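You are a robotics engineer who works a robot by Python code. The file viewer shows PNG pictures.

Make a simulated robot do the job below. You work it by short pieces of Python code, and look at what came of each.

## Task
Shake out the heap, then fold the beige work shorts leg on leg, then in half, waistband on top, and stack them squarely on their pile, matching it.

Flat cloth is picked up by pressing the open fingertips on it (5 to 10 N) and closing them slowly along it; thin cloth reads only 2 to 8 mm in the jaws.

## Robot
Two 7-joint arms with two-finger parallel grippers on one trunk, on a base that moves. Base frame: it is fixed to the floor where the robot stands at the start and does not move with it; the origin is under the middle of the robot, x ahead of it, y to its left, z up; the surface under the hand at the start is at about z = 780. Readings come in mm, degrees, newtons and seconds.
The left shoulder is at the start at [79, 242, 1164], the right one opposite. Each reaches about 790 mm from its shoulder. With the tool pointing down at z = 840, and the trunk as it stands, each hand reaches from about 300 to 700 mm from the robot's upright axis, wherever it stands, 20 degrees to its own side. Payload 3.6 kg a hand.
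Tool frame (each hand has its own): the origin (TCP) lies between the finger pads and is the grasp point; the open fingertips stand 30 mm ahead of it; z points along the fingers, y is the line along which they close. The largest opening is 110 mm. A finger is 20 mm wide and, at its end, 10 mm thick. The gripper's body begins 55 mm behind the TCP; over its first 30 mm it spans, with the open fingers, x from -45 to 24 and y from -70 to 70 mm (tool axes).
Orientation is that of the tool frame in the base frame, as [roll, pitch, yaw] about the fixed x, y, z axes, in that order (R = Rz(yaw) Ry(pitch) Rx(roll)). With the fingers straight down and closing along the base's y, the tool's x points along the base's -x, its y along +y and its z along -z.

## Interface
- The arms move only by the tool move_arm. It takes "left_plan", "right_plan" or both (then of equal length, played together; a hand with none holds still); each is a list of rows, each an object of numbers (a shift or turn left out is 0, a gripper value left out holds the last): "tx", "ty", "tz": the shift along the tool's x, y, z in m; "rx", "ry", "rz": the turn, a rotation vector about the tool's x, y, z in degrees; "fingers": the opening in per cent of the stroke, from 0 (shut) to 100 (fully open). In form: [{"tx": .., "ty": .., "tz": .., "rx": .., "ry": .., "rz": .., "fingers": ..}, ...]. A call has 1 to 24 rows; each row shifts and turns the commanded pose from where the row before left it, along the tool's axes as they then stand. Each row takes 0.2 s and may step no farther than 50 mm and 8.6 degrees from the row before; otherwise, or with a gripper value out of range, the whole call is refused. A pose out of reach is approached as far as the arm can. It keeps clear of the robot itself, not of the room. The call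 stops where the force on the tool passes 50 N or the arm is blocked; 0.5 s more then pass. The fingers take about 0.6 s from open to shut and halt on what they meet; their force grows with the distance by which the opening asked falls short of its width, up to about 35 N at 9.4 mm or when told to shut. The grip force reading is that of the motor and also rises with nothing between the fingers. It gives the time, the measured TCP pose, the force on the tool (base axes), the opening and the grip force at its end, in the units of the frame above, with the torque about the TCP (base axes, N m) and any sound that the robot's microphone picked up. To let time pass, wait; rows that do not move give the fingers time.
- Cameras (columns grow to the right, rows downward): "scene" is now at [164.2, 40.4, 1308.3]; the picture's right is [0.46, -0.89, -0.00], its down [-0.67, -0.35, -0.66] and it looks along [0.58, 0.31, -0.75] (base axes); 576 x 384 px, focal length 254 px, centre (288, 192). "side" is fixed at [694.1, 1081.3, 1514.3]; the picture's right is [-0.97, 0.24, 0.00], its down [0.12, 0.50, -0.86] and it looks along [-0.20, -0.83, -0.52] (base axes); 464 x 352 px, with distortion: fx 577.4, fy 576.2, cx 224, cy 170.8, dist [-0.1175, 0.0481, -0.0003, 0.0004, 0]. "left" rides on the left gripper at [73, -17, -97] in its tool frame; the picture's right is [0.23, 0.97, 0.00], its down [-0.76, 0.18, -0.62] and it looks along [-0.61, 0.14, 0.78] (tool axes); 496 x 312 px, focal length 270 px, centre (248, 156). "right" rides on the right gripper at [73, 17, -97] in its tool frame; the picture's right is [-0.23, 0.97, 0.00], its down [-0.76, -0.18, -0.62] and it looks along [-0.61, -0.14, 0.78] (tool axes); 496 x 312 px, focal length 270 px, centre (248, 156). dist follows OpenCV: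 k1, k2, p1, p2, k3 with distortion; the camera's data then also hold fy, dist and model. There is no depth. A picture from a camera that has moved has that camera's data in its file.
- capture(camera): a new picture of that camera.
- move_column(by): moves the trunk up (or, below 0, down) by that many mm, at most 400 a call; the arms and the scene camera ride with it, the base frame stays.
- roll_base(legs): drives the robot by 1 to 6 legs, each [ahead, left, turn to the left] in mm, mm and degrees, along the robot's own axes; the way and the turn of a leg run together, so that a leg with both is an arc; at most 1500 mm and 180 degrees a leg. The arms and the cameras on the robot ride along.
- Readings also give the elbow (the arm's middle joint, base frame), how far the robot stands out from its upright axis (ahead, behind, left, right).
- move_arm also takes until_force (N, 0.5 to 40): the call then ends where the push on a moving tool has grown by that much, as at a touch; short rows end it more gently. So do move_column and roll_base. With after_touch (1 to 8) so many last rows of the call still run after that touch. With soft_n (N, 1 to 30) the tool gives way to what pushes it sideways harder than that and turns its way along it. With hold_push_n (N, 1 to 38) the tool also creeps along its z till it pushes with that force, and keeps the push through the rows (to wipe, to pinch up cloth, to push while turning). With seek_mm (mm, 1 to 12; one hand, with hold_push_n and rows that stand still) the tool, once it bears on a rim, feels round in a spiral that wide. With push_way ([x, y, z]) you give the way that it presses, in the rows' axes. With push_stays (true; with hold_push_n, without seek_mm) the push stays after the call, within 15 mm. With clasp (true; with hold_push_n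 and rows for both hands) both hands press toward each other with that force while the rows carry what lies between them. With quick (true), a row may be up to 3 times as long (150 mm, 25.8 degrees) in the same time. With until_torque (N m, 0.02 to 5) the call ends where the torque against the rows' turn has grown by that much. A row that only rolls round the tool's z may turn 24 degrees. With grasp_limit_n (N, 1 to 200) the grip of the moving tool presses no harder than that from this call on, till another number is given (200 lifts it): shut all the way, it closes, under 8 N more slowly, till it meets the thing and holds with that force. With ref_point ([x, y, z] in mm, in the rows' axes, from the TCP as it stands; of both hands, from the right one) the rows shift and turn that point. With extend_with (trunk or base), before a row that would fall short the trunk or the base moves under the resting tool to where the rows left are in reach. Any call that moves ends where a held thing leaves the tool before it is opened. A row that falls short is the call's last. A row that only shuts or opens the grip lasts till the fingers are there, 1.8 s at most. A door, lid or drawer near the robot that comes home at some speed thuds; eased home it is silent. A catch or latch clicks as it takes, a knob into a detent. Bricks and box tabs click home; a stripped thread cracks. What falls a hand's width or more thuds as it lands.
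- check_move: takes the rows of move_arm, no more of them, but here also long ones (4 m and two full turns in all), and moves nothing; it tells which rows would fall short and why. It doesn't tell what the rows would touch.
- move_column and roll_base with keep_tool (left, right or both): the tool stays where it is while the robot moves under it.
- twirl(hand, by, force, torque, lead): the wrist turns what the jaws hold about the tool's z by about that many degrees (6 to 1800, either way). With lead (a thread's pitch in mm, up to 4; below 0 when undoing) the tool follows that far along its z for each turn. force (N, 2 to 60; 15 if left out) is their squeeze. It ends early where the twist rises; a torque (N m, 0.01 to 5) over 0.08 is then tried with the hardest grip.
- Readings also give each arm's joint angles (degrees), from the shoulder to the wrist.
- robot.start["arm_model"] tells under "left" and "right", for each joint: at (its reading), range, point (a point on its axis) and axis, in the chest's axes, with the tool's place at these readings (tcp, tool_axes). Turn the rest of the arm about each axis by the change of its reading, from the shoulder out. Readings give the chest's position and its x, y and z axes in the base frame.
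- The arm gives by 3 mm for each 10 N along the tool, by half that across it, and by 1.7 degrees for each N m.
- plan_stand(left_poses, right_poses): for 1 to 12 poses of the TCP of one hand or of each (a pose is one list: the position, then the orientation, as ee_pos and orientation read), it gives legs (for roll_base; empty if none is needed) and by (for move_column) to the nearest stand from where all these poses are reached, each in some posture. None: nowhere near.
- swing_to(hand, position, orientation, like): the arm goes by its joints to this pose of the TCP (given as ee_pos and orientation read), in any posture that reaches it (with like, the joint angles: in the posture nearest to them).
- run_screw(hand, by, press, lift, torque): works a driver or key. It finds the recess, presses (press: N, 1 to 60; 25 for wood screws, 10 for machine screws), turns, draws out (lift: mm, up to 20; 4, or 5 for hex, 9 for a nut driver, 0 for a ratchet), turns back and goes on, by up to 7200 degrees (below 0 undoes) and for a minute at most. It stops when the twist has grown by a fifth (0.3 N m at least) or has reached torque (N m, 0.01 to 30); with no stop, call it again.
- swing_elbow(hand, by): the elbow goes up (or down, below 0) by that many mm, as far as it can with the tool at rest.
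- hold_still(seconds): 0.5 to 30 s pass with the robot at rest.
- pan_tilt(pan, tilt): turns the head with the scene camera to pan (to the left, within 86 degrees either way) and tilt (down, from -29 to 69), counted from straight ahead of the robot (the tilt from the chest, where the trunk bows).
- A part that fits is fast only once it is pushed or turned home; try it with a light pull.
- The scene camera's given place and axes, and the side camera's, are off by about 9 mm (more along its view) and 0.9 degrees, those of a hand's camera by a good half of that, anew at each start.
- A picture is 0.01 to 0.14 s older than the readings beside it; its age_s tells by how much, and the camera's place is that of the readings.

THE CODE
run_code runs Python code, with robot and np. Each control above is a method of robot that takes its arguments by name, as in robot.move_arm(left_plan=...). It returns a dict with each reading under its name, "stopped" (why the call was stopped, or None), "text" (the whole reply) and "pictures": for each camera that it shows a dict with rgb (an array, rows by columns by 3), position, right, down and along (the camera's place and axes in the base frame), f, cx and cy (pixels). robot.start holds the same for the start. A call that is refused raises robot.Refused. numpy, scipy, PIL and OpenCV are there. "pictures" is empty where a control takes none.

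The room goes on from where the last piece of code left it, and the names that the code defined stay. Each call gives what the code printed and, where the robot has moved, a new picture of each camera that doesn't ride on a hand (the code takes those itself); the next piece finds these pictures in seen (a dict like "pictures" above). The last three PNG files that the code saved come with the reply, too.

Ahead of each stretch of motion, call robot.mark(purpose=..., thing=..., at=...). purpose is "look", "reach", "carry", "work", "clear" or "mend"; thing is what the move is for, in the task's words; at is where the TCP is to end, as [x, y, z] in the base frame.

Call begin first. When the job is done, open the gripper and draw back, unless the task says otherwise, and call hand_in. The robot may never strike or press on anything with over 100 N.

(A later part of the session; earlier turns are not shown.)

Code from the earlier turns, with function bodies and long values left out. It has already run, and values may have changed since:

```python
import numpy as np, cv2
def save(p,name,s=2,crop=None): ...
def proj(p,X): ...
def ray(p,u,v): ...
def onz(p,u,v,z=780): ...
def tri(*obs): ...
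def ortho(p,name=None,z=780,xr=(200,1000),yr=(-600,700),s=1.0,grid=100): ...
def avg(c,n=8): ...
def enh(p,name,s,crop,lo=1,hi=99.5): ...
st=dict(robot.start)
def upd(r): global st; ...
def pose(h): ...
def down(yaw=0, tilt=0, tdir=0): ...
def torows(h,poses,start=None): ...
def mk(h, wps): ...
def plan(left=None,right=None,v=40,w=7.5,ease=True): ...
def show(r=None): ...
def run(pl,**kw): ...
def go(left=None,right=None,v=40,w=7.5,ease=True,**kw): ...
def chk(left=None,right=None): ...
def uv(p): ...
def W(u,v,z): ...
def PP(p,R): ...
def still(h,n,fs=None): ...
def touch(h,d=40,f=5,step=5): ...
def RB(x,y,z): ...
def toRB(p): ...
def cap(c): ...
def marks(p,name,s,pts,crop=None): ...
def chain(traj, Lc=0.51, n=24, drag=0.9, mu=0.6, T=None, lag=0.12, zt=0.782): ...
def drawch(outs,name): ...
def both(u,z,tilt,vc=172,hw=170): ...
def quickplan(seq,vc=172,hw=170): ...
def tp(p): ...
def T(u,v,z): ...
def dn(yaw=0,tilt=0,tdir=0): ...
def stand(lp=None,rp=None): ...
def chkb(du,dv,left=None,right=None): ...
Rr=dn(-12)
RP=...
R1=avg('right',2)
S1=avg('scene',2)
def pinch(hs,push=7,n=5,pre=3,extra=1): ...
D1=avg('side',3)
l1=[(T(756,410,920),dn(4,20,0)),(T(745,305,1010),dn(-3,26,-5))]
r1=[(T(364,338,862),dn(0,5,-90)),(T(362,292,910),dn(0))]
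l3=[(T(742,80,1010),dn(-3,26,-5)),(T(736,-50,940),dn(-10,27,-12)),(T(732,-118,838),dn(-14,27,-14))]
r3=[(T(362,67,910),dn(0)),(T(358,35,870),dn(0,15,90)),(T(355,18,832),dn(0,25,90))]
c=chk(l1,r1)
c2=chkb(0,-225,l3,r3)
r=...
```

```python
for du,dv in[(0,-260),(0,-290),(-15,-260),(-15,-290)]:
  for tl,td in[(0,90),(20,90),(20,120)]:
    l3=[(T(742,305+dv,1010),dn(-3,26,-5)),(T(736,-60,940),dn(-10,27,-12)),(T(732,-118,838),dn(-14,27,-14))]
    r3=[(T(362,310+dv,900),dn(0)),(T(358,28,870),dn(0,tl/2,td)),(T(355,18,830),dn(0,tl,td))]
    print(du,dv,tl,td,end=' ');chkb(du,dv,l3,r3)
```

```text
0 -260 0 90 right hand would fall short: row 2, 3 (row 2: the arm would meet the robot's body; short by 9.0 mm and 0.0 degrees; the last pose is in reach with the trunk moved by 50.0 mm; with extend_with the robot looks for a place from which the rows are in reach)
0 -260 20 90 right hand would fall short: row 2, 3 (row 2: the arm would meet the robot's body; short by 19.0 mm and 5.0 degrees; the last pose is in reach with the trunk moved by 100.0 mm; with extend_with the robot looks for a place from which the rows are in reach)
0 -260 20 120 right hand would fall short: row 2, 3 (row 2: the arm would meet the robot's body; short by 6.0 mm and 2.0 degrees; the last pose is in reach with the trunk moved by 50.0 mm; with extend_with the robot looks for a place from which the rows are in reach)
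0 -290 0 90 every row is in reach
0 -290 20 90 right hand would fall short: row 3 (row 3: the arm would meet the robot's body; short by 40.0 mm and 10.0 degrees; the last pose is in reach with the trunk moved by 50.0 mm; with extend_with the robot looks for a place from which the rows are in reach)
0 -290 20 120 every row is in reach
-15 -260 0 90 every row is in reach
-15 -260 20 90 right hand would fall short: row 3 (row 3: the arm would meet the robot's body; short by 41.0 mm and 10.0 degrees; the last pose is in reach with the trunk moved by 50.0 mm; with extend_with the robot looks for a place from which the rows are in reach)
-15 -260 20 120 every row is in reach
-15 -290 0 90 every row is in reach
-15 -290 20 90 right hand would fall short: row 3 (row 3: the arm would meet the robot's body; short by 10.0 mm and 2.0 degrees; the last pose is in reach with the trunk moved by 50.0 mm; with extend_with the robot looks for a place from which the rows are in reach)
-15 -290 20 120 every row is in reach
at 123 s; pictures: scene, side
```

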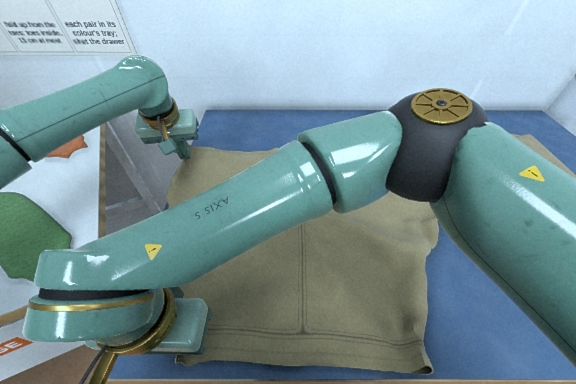

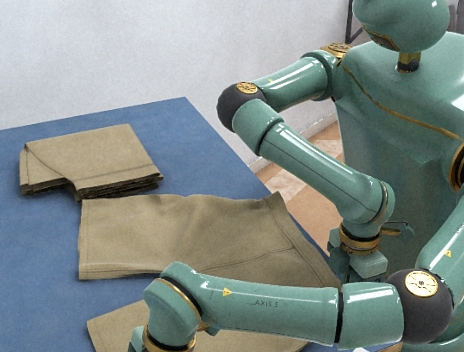

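```python
l1=[(T(758,415,915),dn(4,20,0)),(T(752,315,1000),dn(-3,26,-5))]
r1=[(T(364,342,855),dn(0)),(T(367,316,890),dn(0))]
c=chk(l1,r1)
if 'every row' in c['text']:
    robot.mark(purpose='work',thing='fold the beige work shorts leg on leg',at=list(T(732,-118,838)))
    r=go(l1,r1,v=30)
    save(cap('side'),'d0.png',2)
    if not r['stopped']:
        r=upd(robot.roll_base(legs=[[-15,-262,0]])); show(r); print(uv(st['left_ee_pos']),uv(st['right_ee_pos']),st['robot x, y, heading'])
        save(cap('left'),'l.png',2);save(cap('right'),'r.png',2)
```

```text
every row is in reach
left [691.6, 432.2, 999.0] [-179.1, 25.6, -173.6] F [-0.9, 0.0, -0.8] w 2.5 gf 34.6 J [114.3, 19.1, -80.0, 69.4, 107.0, -104.1, 79.1]
right [311.4, 371.1, 887.5] [-179.9, 0.0, -170.8] F [0.4, 0.4, -0.5] w 6.1 gf 4.6 J [119.3, -10.4, -93.4, 106.9, -109.1, 97.3, -93.3]
t 125.7 stopped None
  > left joints allow a turn about the tool's z of: [250.0, -100.0]
  > right joints allow a turn about the tool's z of: [290.0, -80.0]
left [720.8, 170.9, 999.2] [-179.1, 25.6, -173.6] F [-0.7, -0.5, -1.0] w 2.5 gf 35.1 J [114.3, 19.0, -80.0, 69.2, 107.0, -104.1, 79.0]
right [339.8, 110.1, 888.0] [-179.9, -0.1, -170.8] F [0.6, 0.4, -0.2] w 6.1 gf 3.9 J [119.3, -10.5, -93.3, 106.8, -109.1, 97.3, -93.3]
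t 128.3 stopped None
[738.9  52.2 999.2] [353.1  53.7 888. ] [47.4, -51.1, 9.5]
at 129 s; pictures: scene, side, d0.png, l.png, r.png
```

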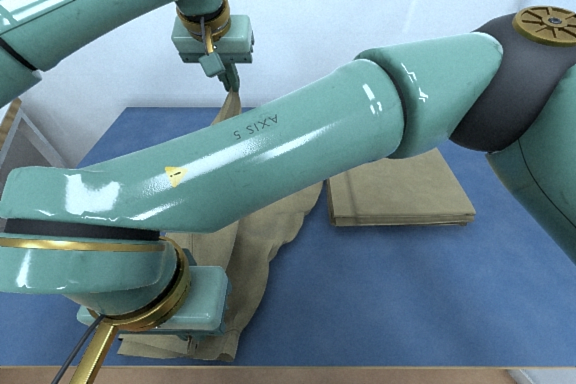

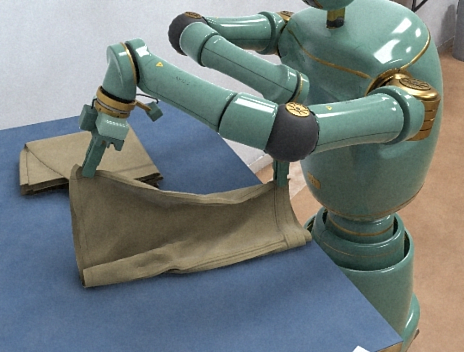

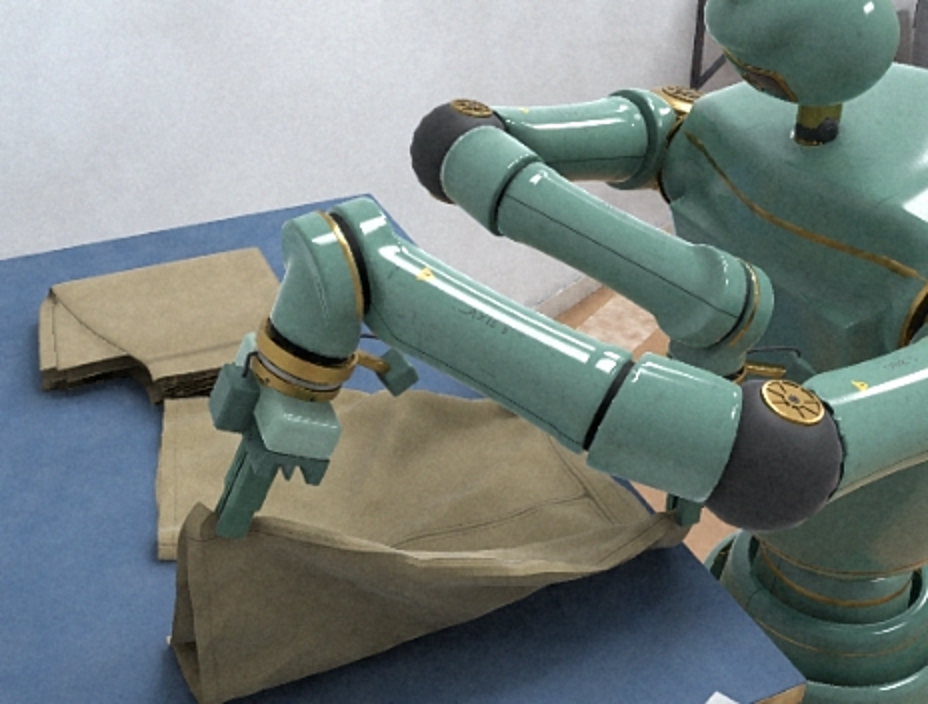

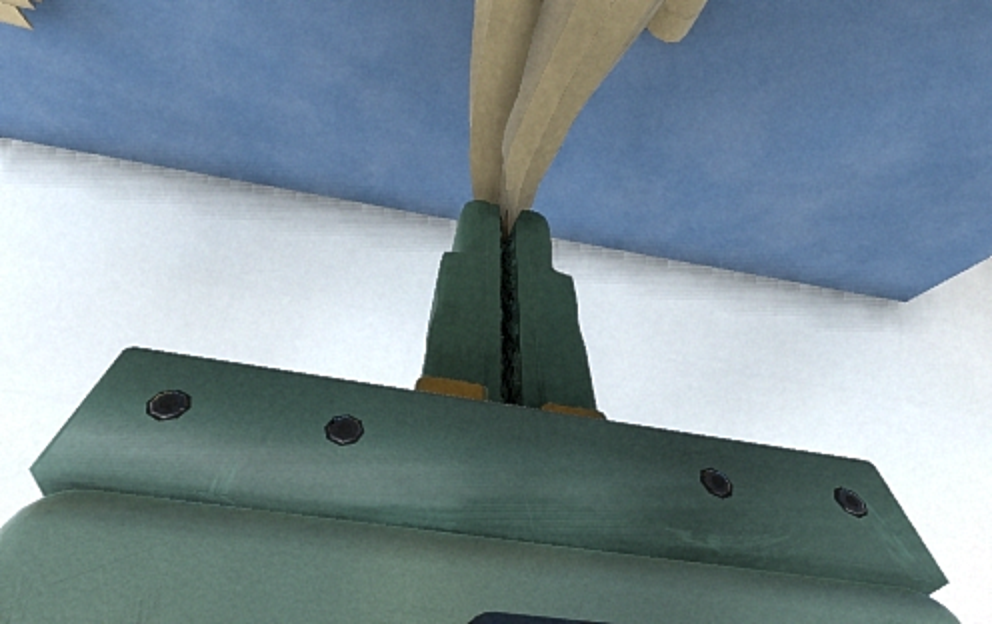

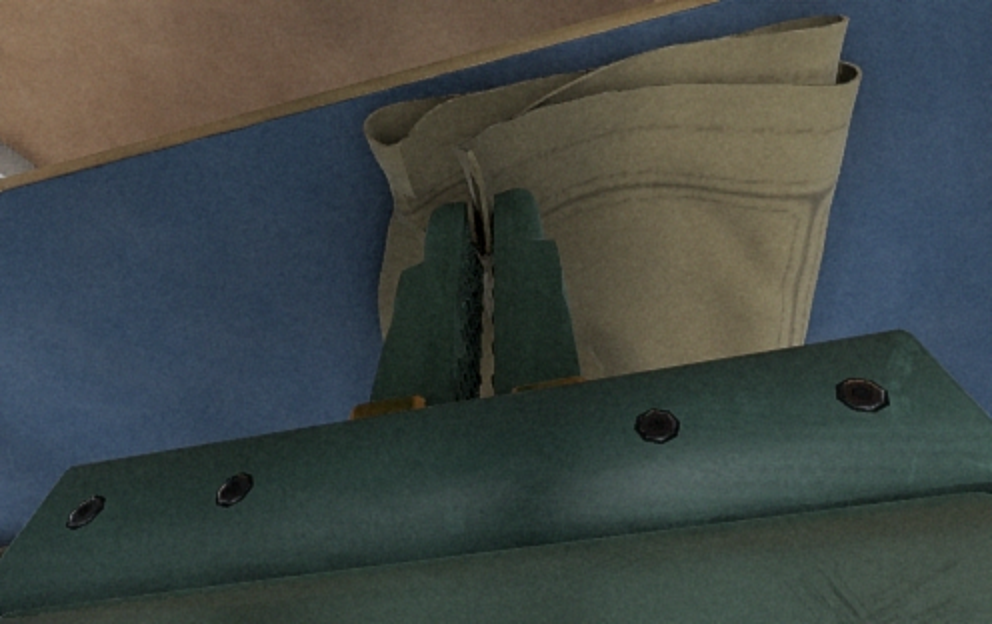

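```python
R1=cap('right'); S1=avg('scene',2); D1=avg('side',2)
ortho(tp(R1),'b.png',z=792,xr=(300,520),yr=(-80,240),s=4,grid=20)
ortho(tp(S1),'a.png',z=785,xr=(300,900),yr=(-450,320),s=1.8); enh(D1,'d.png',5,(50,150,330,310))
```

```text
at 129 s; pictures: b.png, a.png, d.png
```

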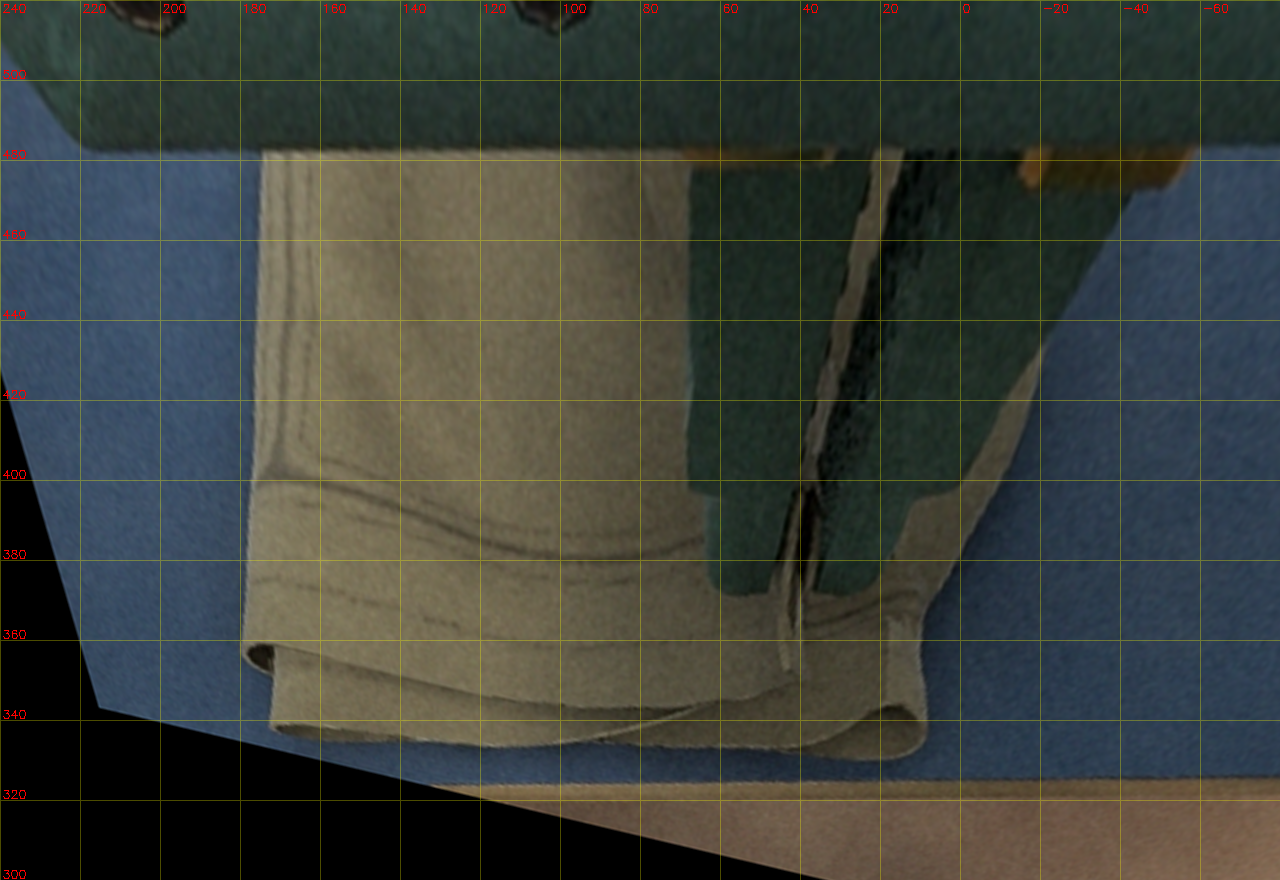

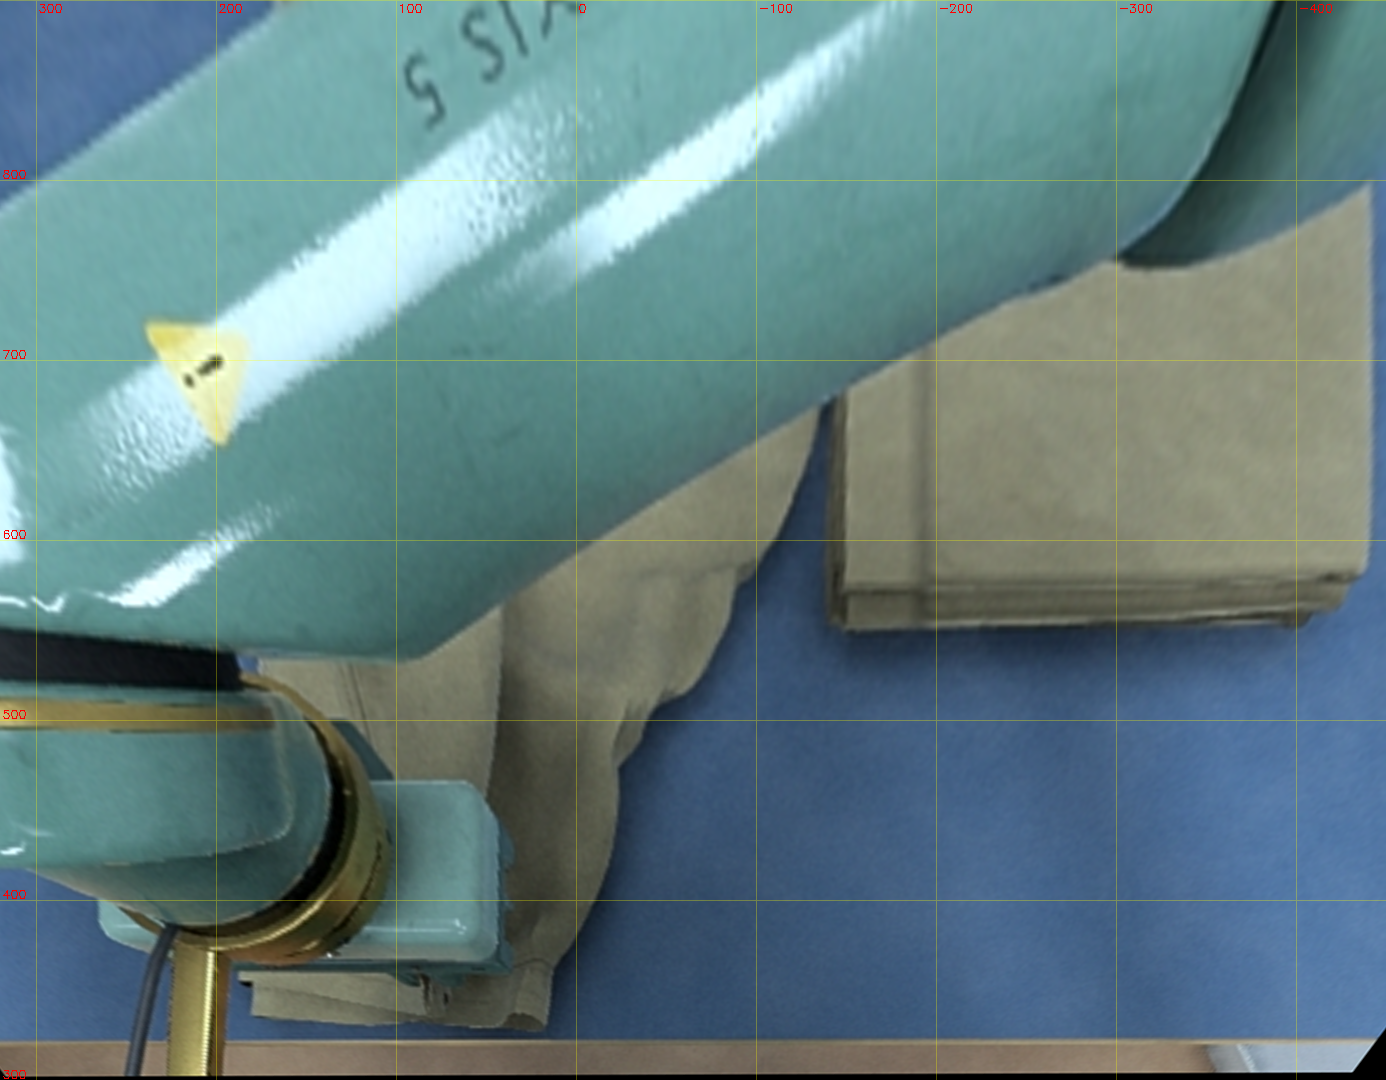

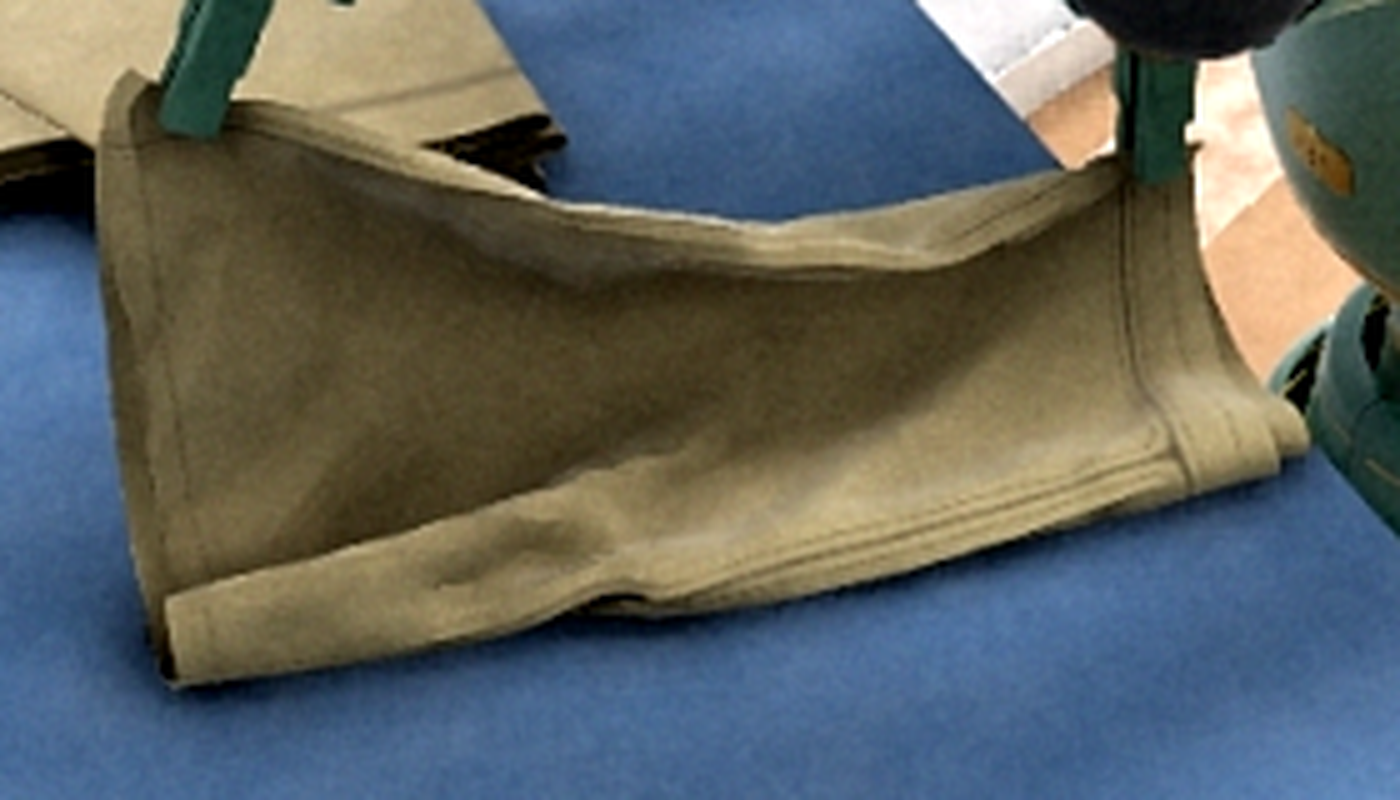

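```python
l3=[(T(724,55,1068),dn(-3,26,-5)),(T(727,-15,1020),dn(-7,27,-9)),(T(730,-80,930),dn(-11,27,-12)),(T(728,-116,846),dn(-14,27,-14))]
r3=[(T(354,56,897),dn(0)),(T(355,48,890),dn(0,5,125)),(T(357,32,862),dn(0,13,125)),(T(359,18,832),dn(0,20,125))]
c=chk(l3,r3)
if 'every row' in c['text']:
    r=go(l3,r3,v=28)
    D1=avg('side',2); enh(D1,'d.png',5,(50,150,330,310))
    save(cap('left'),'l.png',2);save(cap('right'),'r.png',2)
```

```text
every row is in reach
left [737.7, 3.3, 845.4] [-179.9, 27.0, 175.6] F [-0.7, -0.3, -0.2] w 2.5 gf 35.2 J [99.5, -4.2, -84.6, 53.8, 86.0, -84.6, 71.3]
right [351.1, 76.1, 832.0] [163.3, -11.2, -169.1] F [0.0, -0.1, 0.4] w 6.1 gf 3.9 J [102.7, 7.9, -95.0, 118.5, -113.9, 80.0, -92.8]
t 132.2 stopped None
  > left joints allow a turn about the tool's z of: [240.0, -100.0]
  > right joints allow a turn about the tool's z of: [300.0, -80.0]
at 132 s; pictures: scene, side, d.png, l.png, r.png
```

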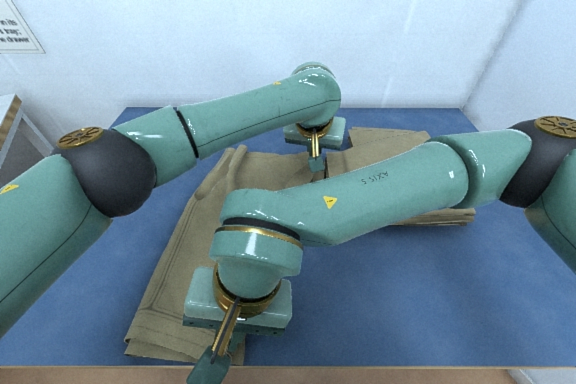

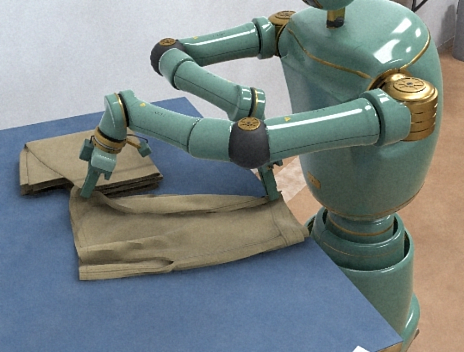

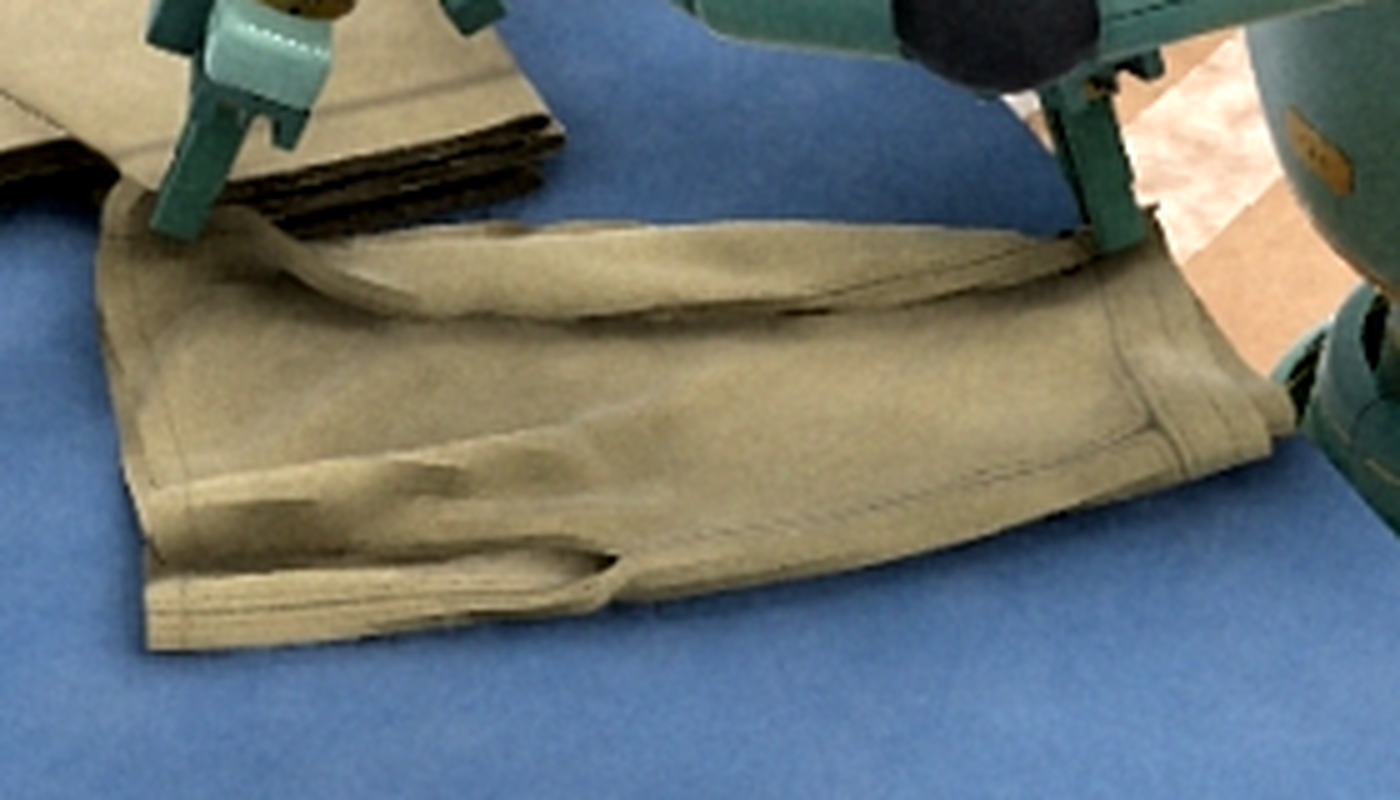

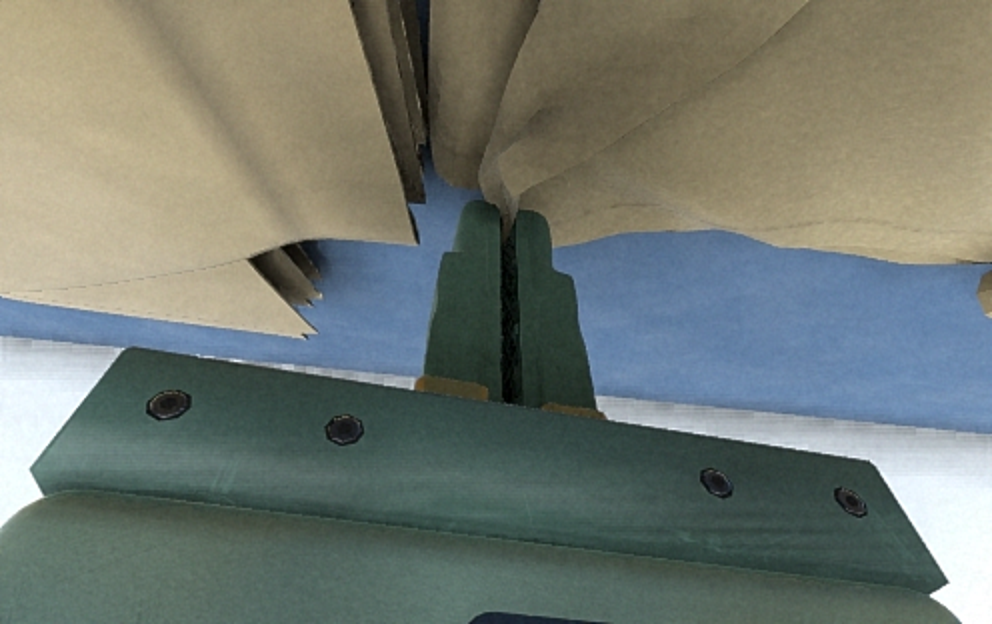

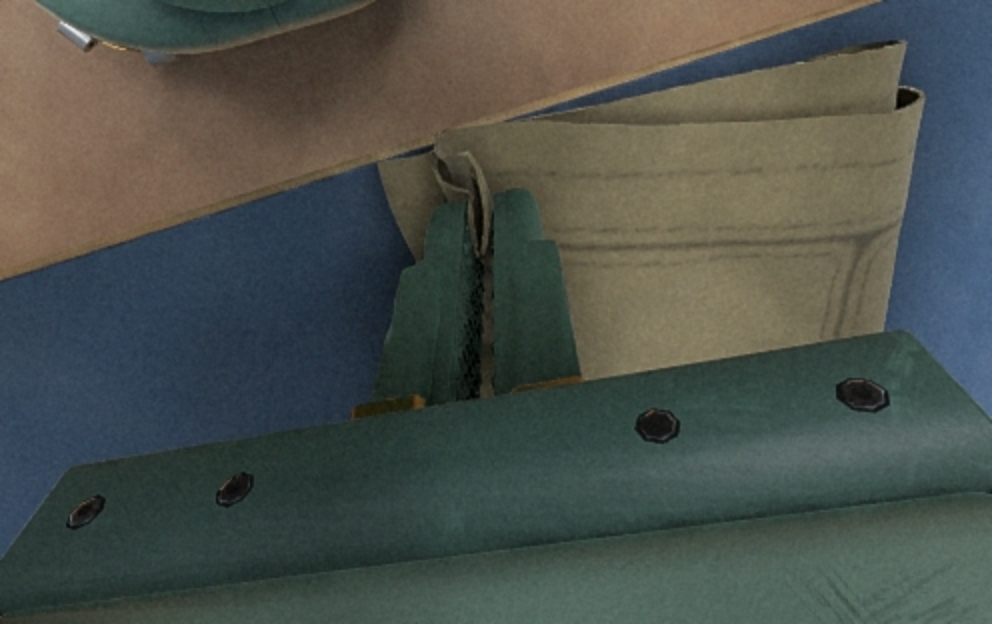

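```python
RL=dn(-14,27,-14); RR=dn(0,20,125)
LP=[(T(723,-117,838),RL,None),(T(720,-117,832),RL,None),(T(720,-118,832),RL,16/1.1),(T(719,-118,836),RL,18/1.1),(T(712,-117,856),RL,18/1.1),(T(705,-112,890),RL,18/1.1)]
RP=[(T(359,15,829),RR,None),(T(359,14,827),RR,None),(T(359,12,827),RR,20/1.1),(T(360,7,831),RR,26/1.1),(T(363,-2,852),RR,26/1.1),(T(370,-10,885),RR,26/1.1)]
robot.mark(purpose='clear',thing='left side seam of the beige work shorts',at=list(LP[-1][0]))
r=run(dict(left_plan=torows('left',LP),right_plan=torows('right',RP))); show(r)
D1=avg('side',2); enh(D1,'d.png',5,(50,150,330,310))
save(cap('left'),'l.png',2);save(cap('right'),'r.png',2)
```

```text
left [713.0, 3.9, 890.3] [179.8, 26.9, 175.0] F [0.1, -0.4, -0.4] w 18.5 gf 0.0 J [104.3, 0.1, -84.6, 65.0, 91.8, -91.8, 79.2]
right [366.8, 50.0, 885.3] [163.3, -11.1, -169.2] F [0.0, 0.2, 0.2] w 26.2 gf 0.0 J [108.4, 14.0, -89.3, 122.1, -106.5, 84.1, -96.8]
t 134.1 stopped None
  > left joints allow a turn about the tool's z of: [250.0, -90.0]
  > right joints allow a turn about the tool's z of: [300.0, -70.0]
at 134 s; pictures: scene, side, d.png, l.png, r.png
```

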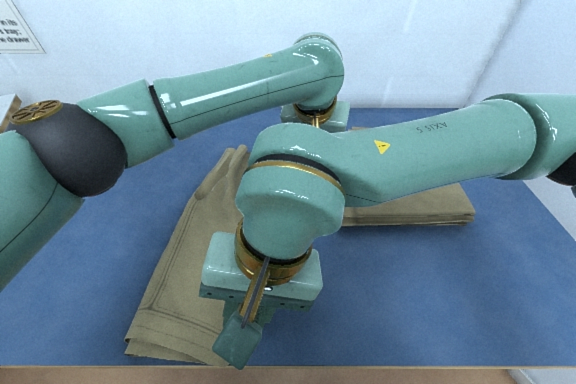

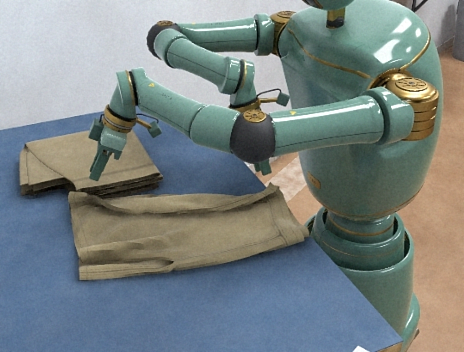

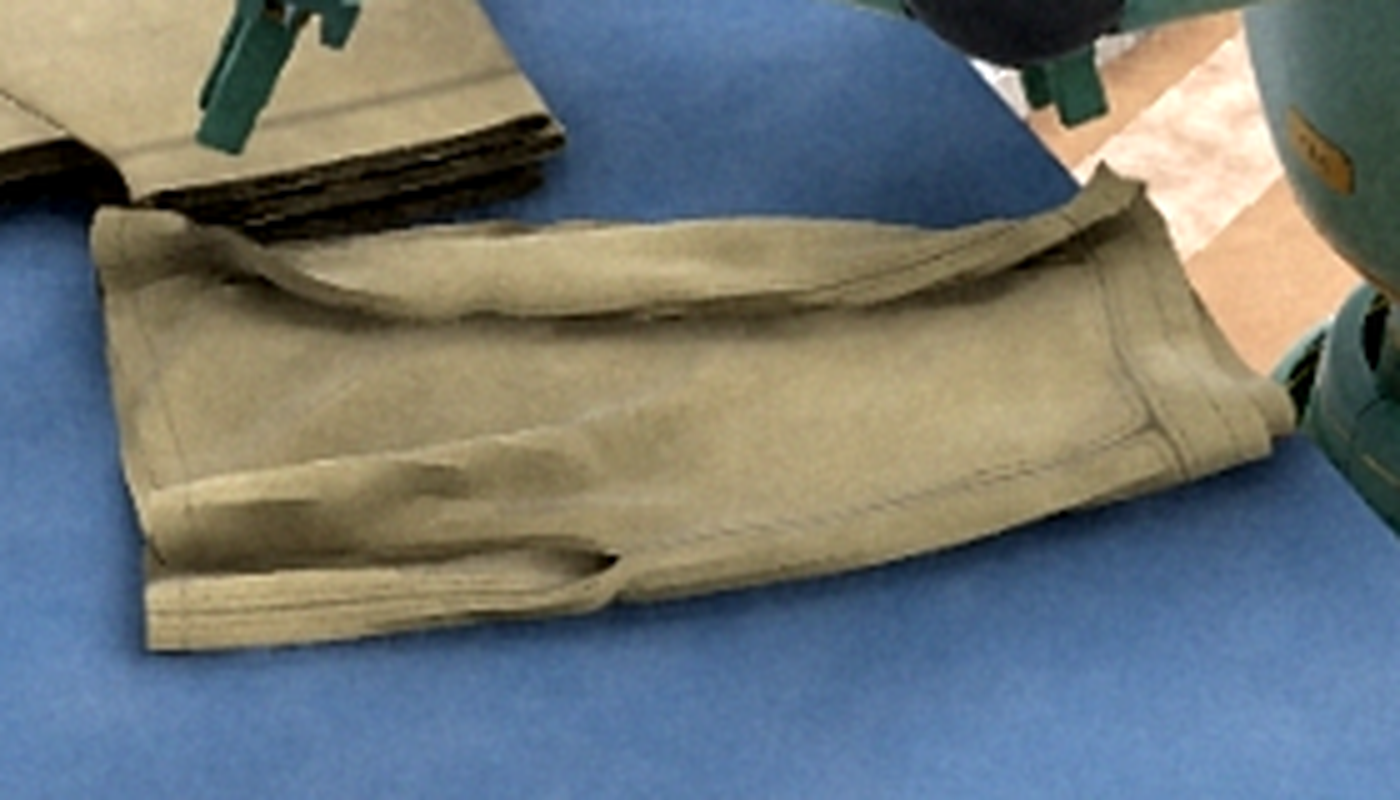

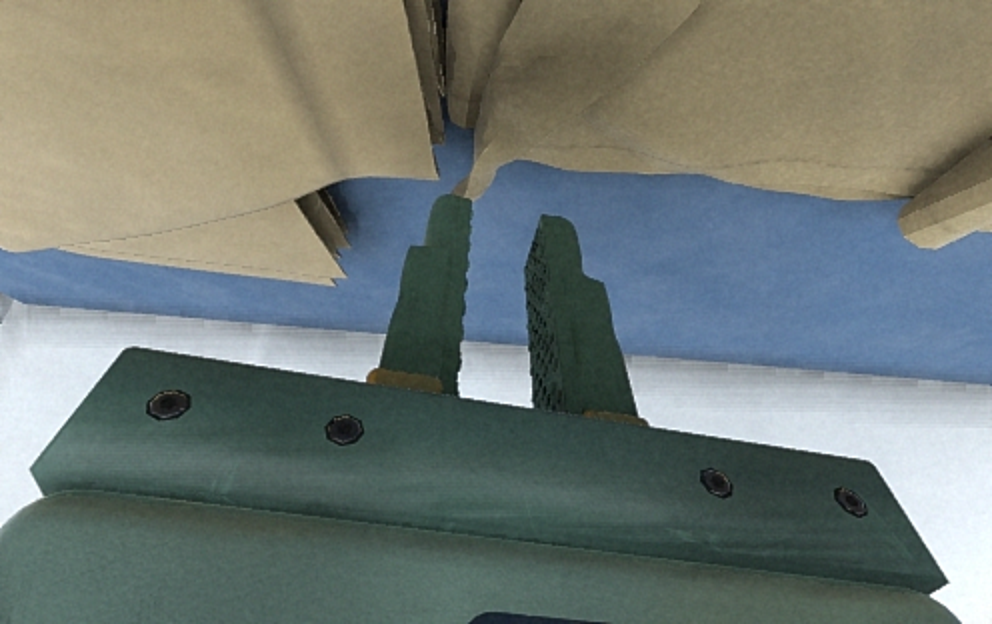

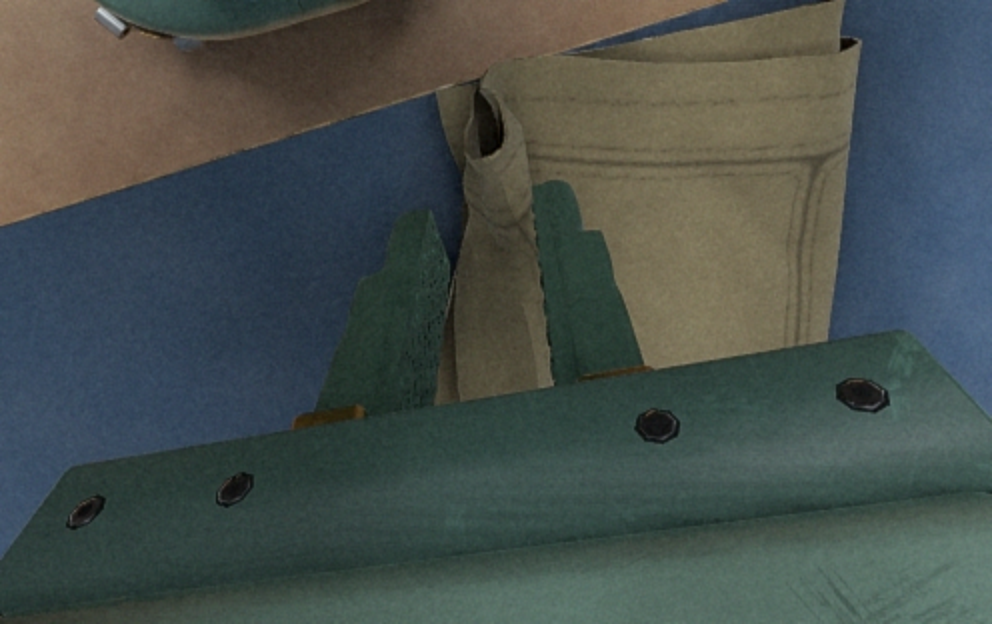

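```python
lw=[(T(730,20,915),dn(-30,20,-10),40),(T(760,95,890),dn(-45,15,-20),50)]
rw=[(T(450,0,905),dn(-40,10,180-45),50),(T(520,10,895),dn(-100,10,-100),70)]
c=chk(lw,rw)
if 'every row' in c['text']:
    robot.mark(purpose='mend',thing='folded-back edges of the beige work shorts',at=list(T(530,10,828)))
    go(lw,rw,v=40,w=8)
    L1=avg('left',2);R1=avg('right',2);S1=avg('scene',2)
    save(L1,'l.png',3);save(R1,'r.png',3);save(S1,'s.png',3)
```

```text
every row is in reach
left [734.5, 216.5, 889.5] [173.3, 13.7, 143.3] F [-0.4, -0.2, 0.3] w 48.3 gf 0.0 J [102.5, 18.0, -76.1, 54.8, 106.2, -100.3, 21.2]
right [511.7, 95.1, 894.0] [-179.7, 10.5, 89.4] F [0.2, 0.0, 0.3] w 68.2 gf 0.0 J [119.4, -6.7, -100.3, 77.4, -110.9, 112.3, -34.9]
t 137.6 stopped None
  > left joints allow a turn about the tool's z of: [190.0, -160.0]
  > right joints allow a turn about the tool's z of: [230.0, -140.0]
at 138 s; pictures: scene, side, l.png, r.png, s.png
```

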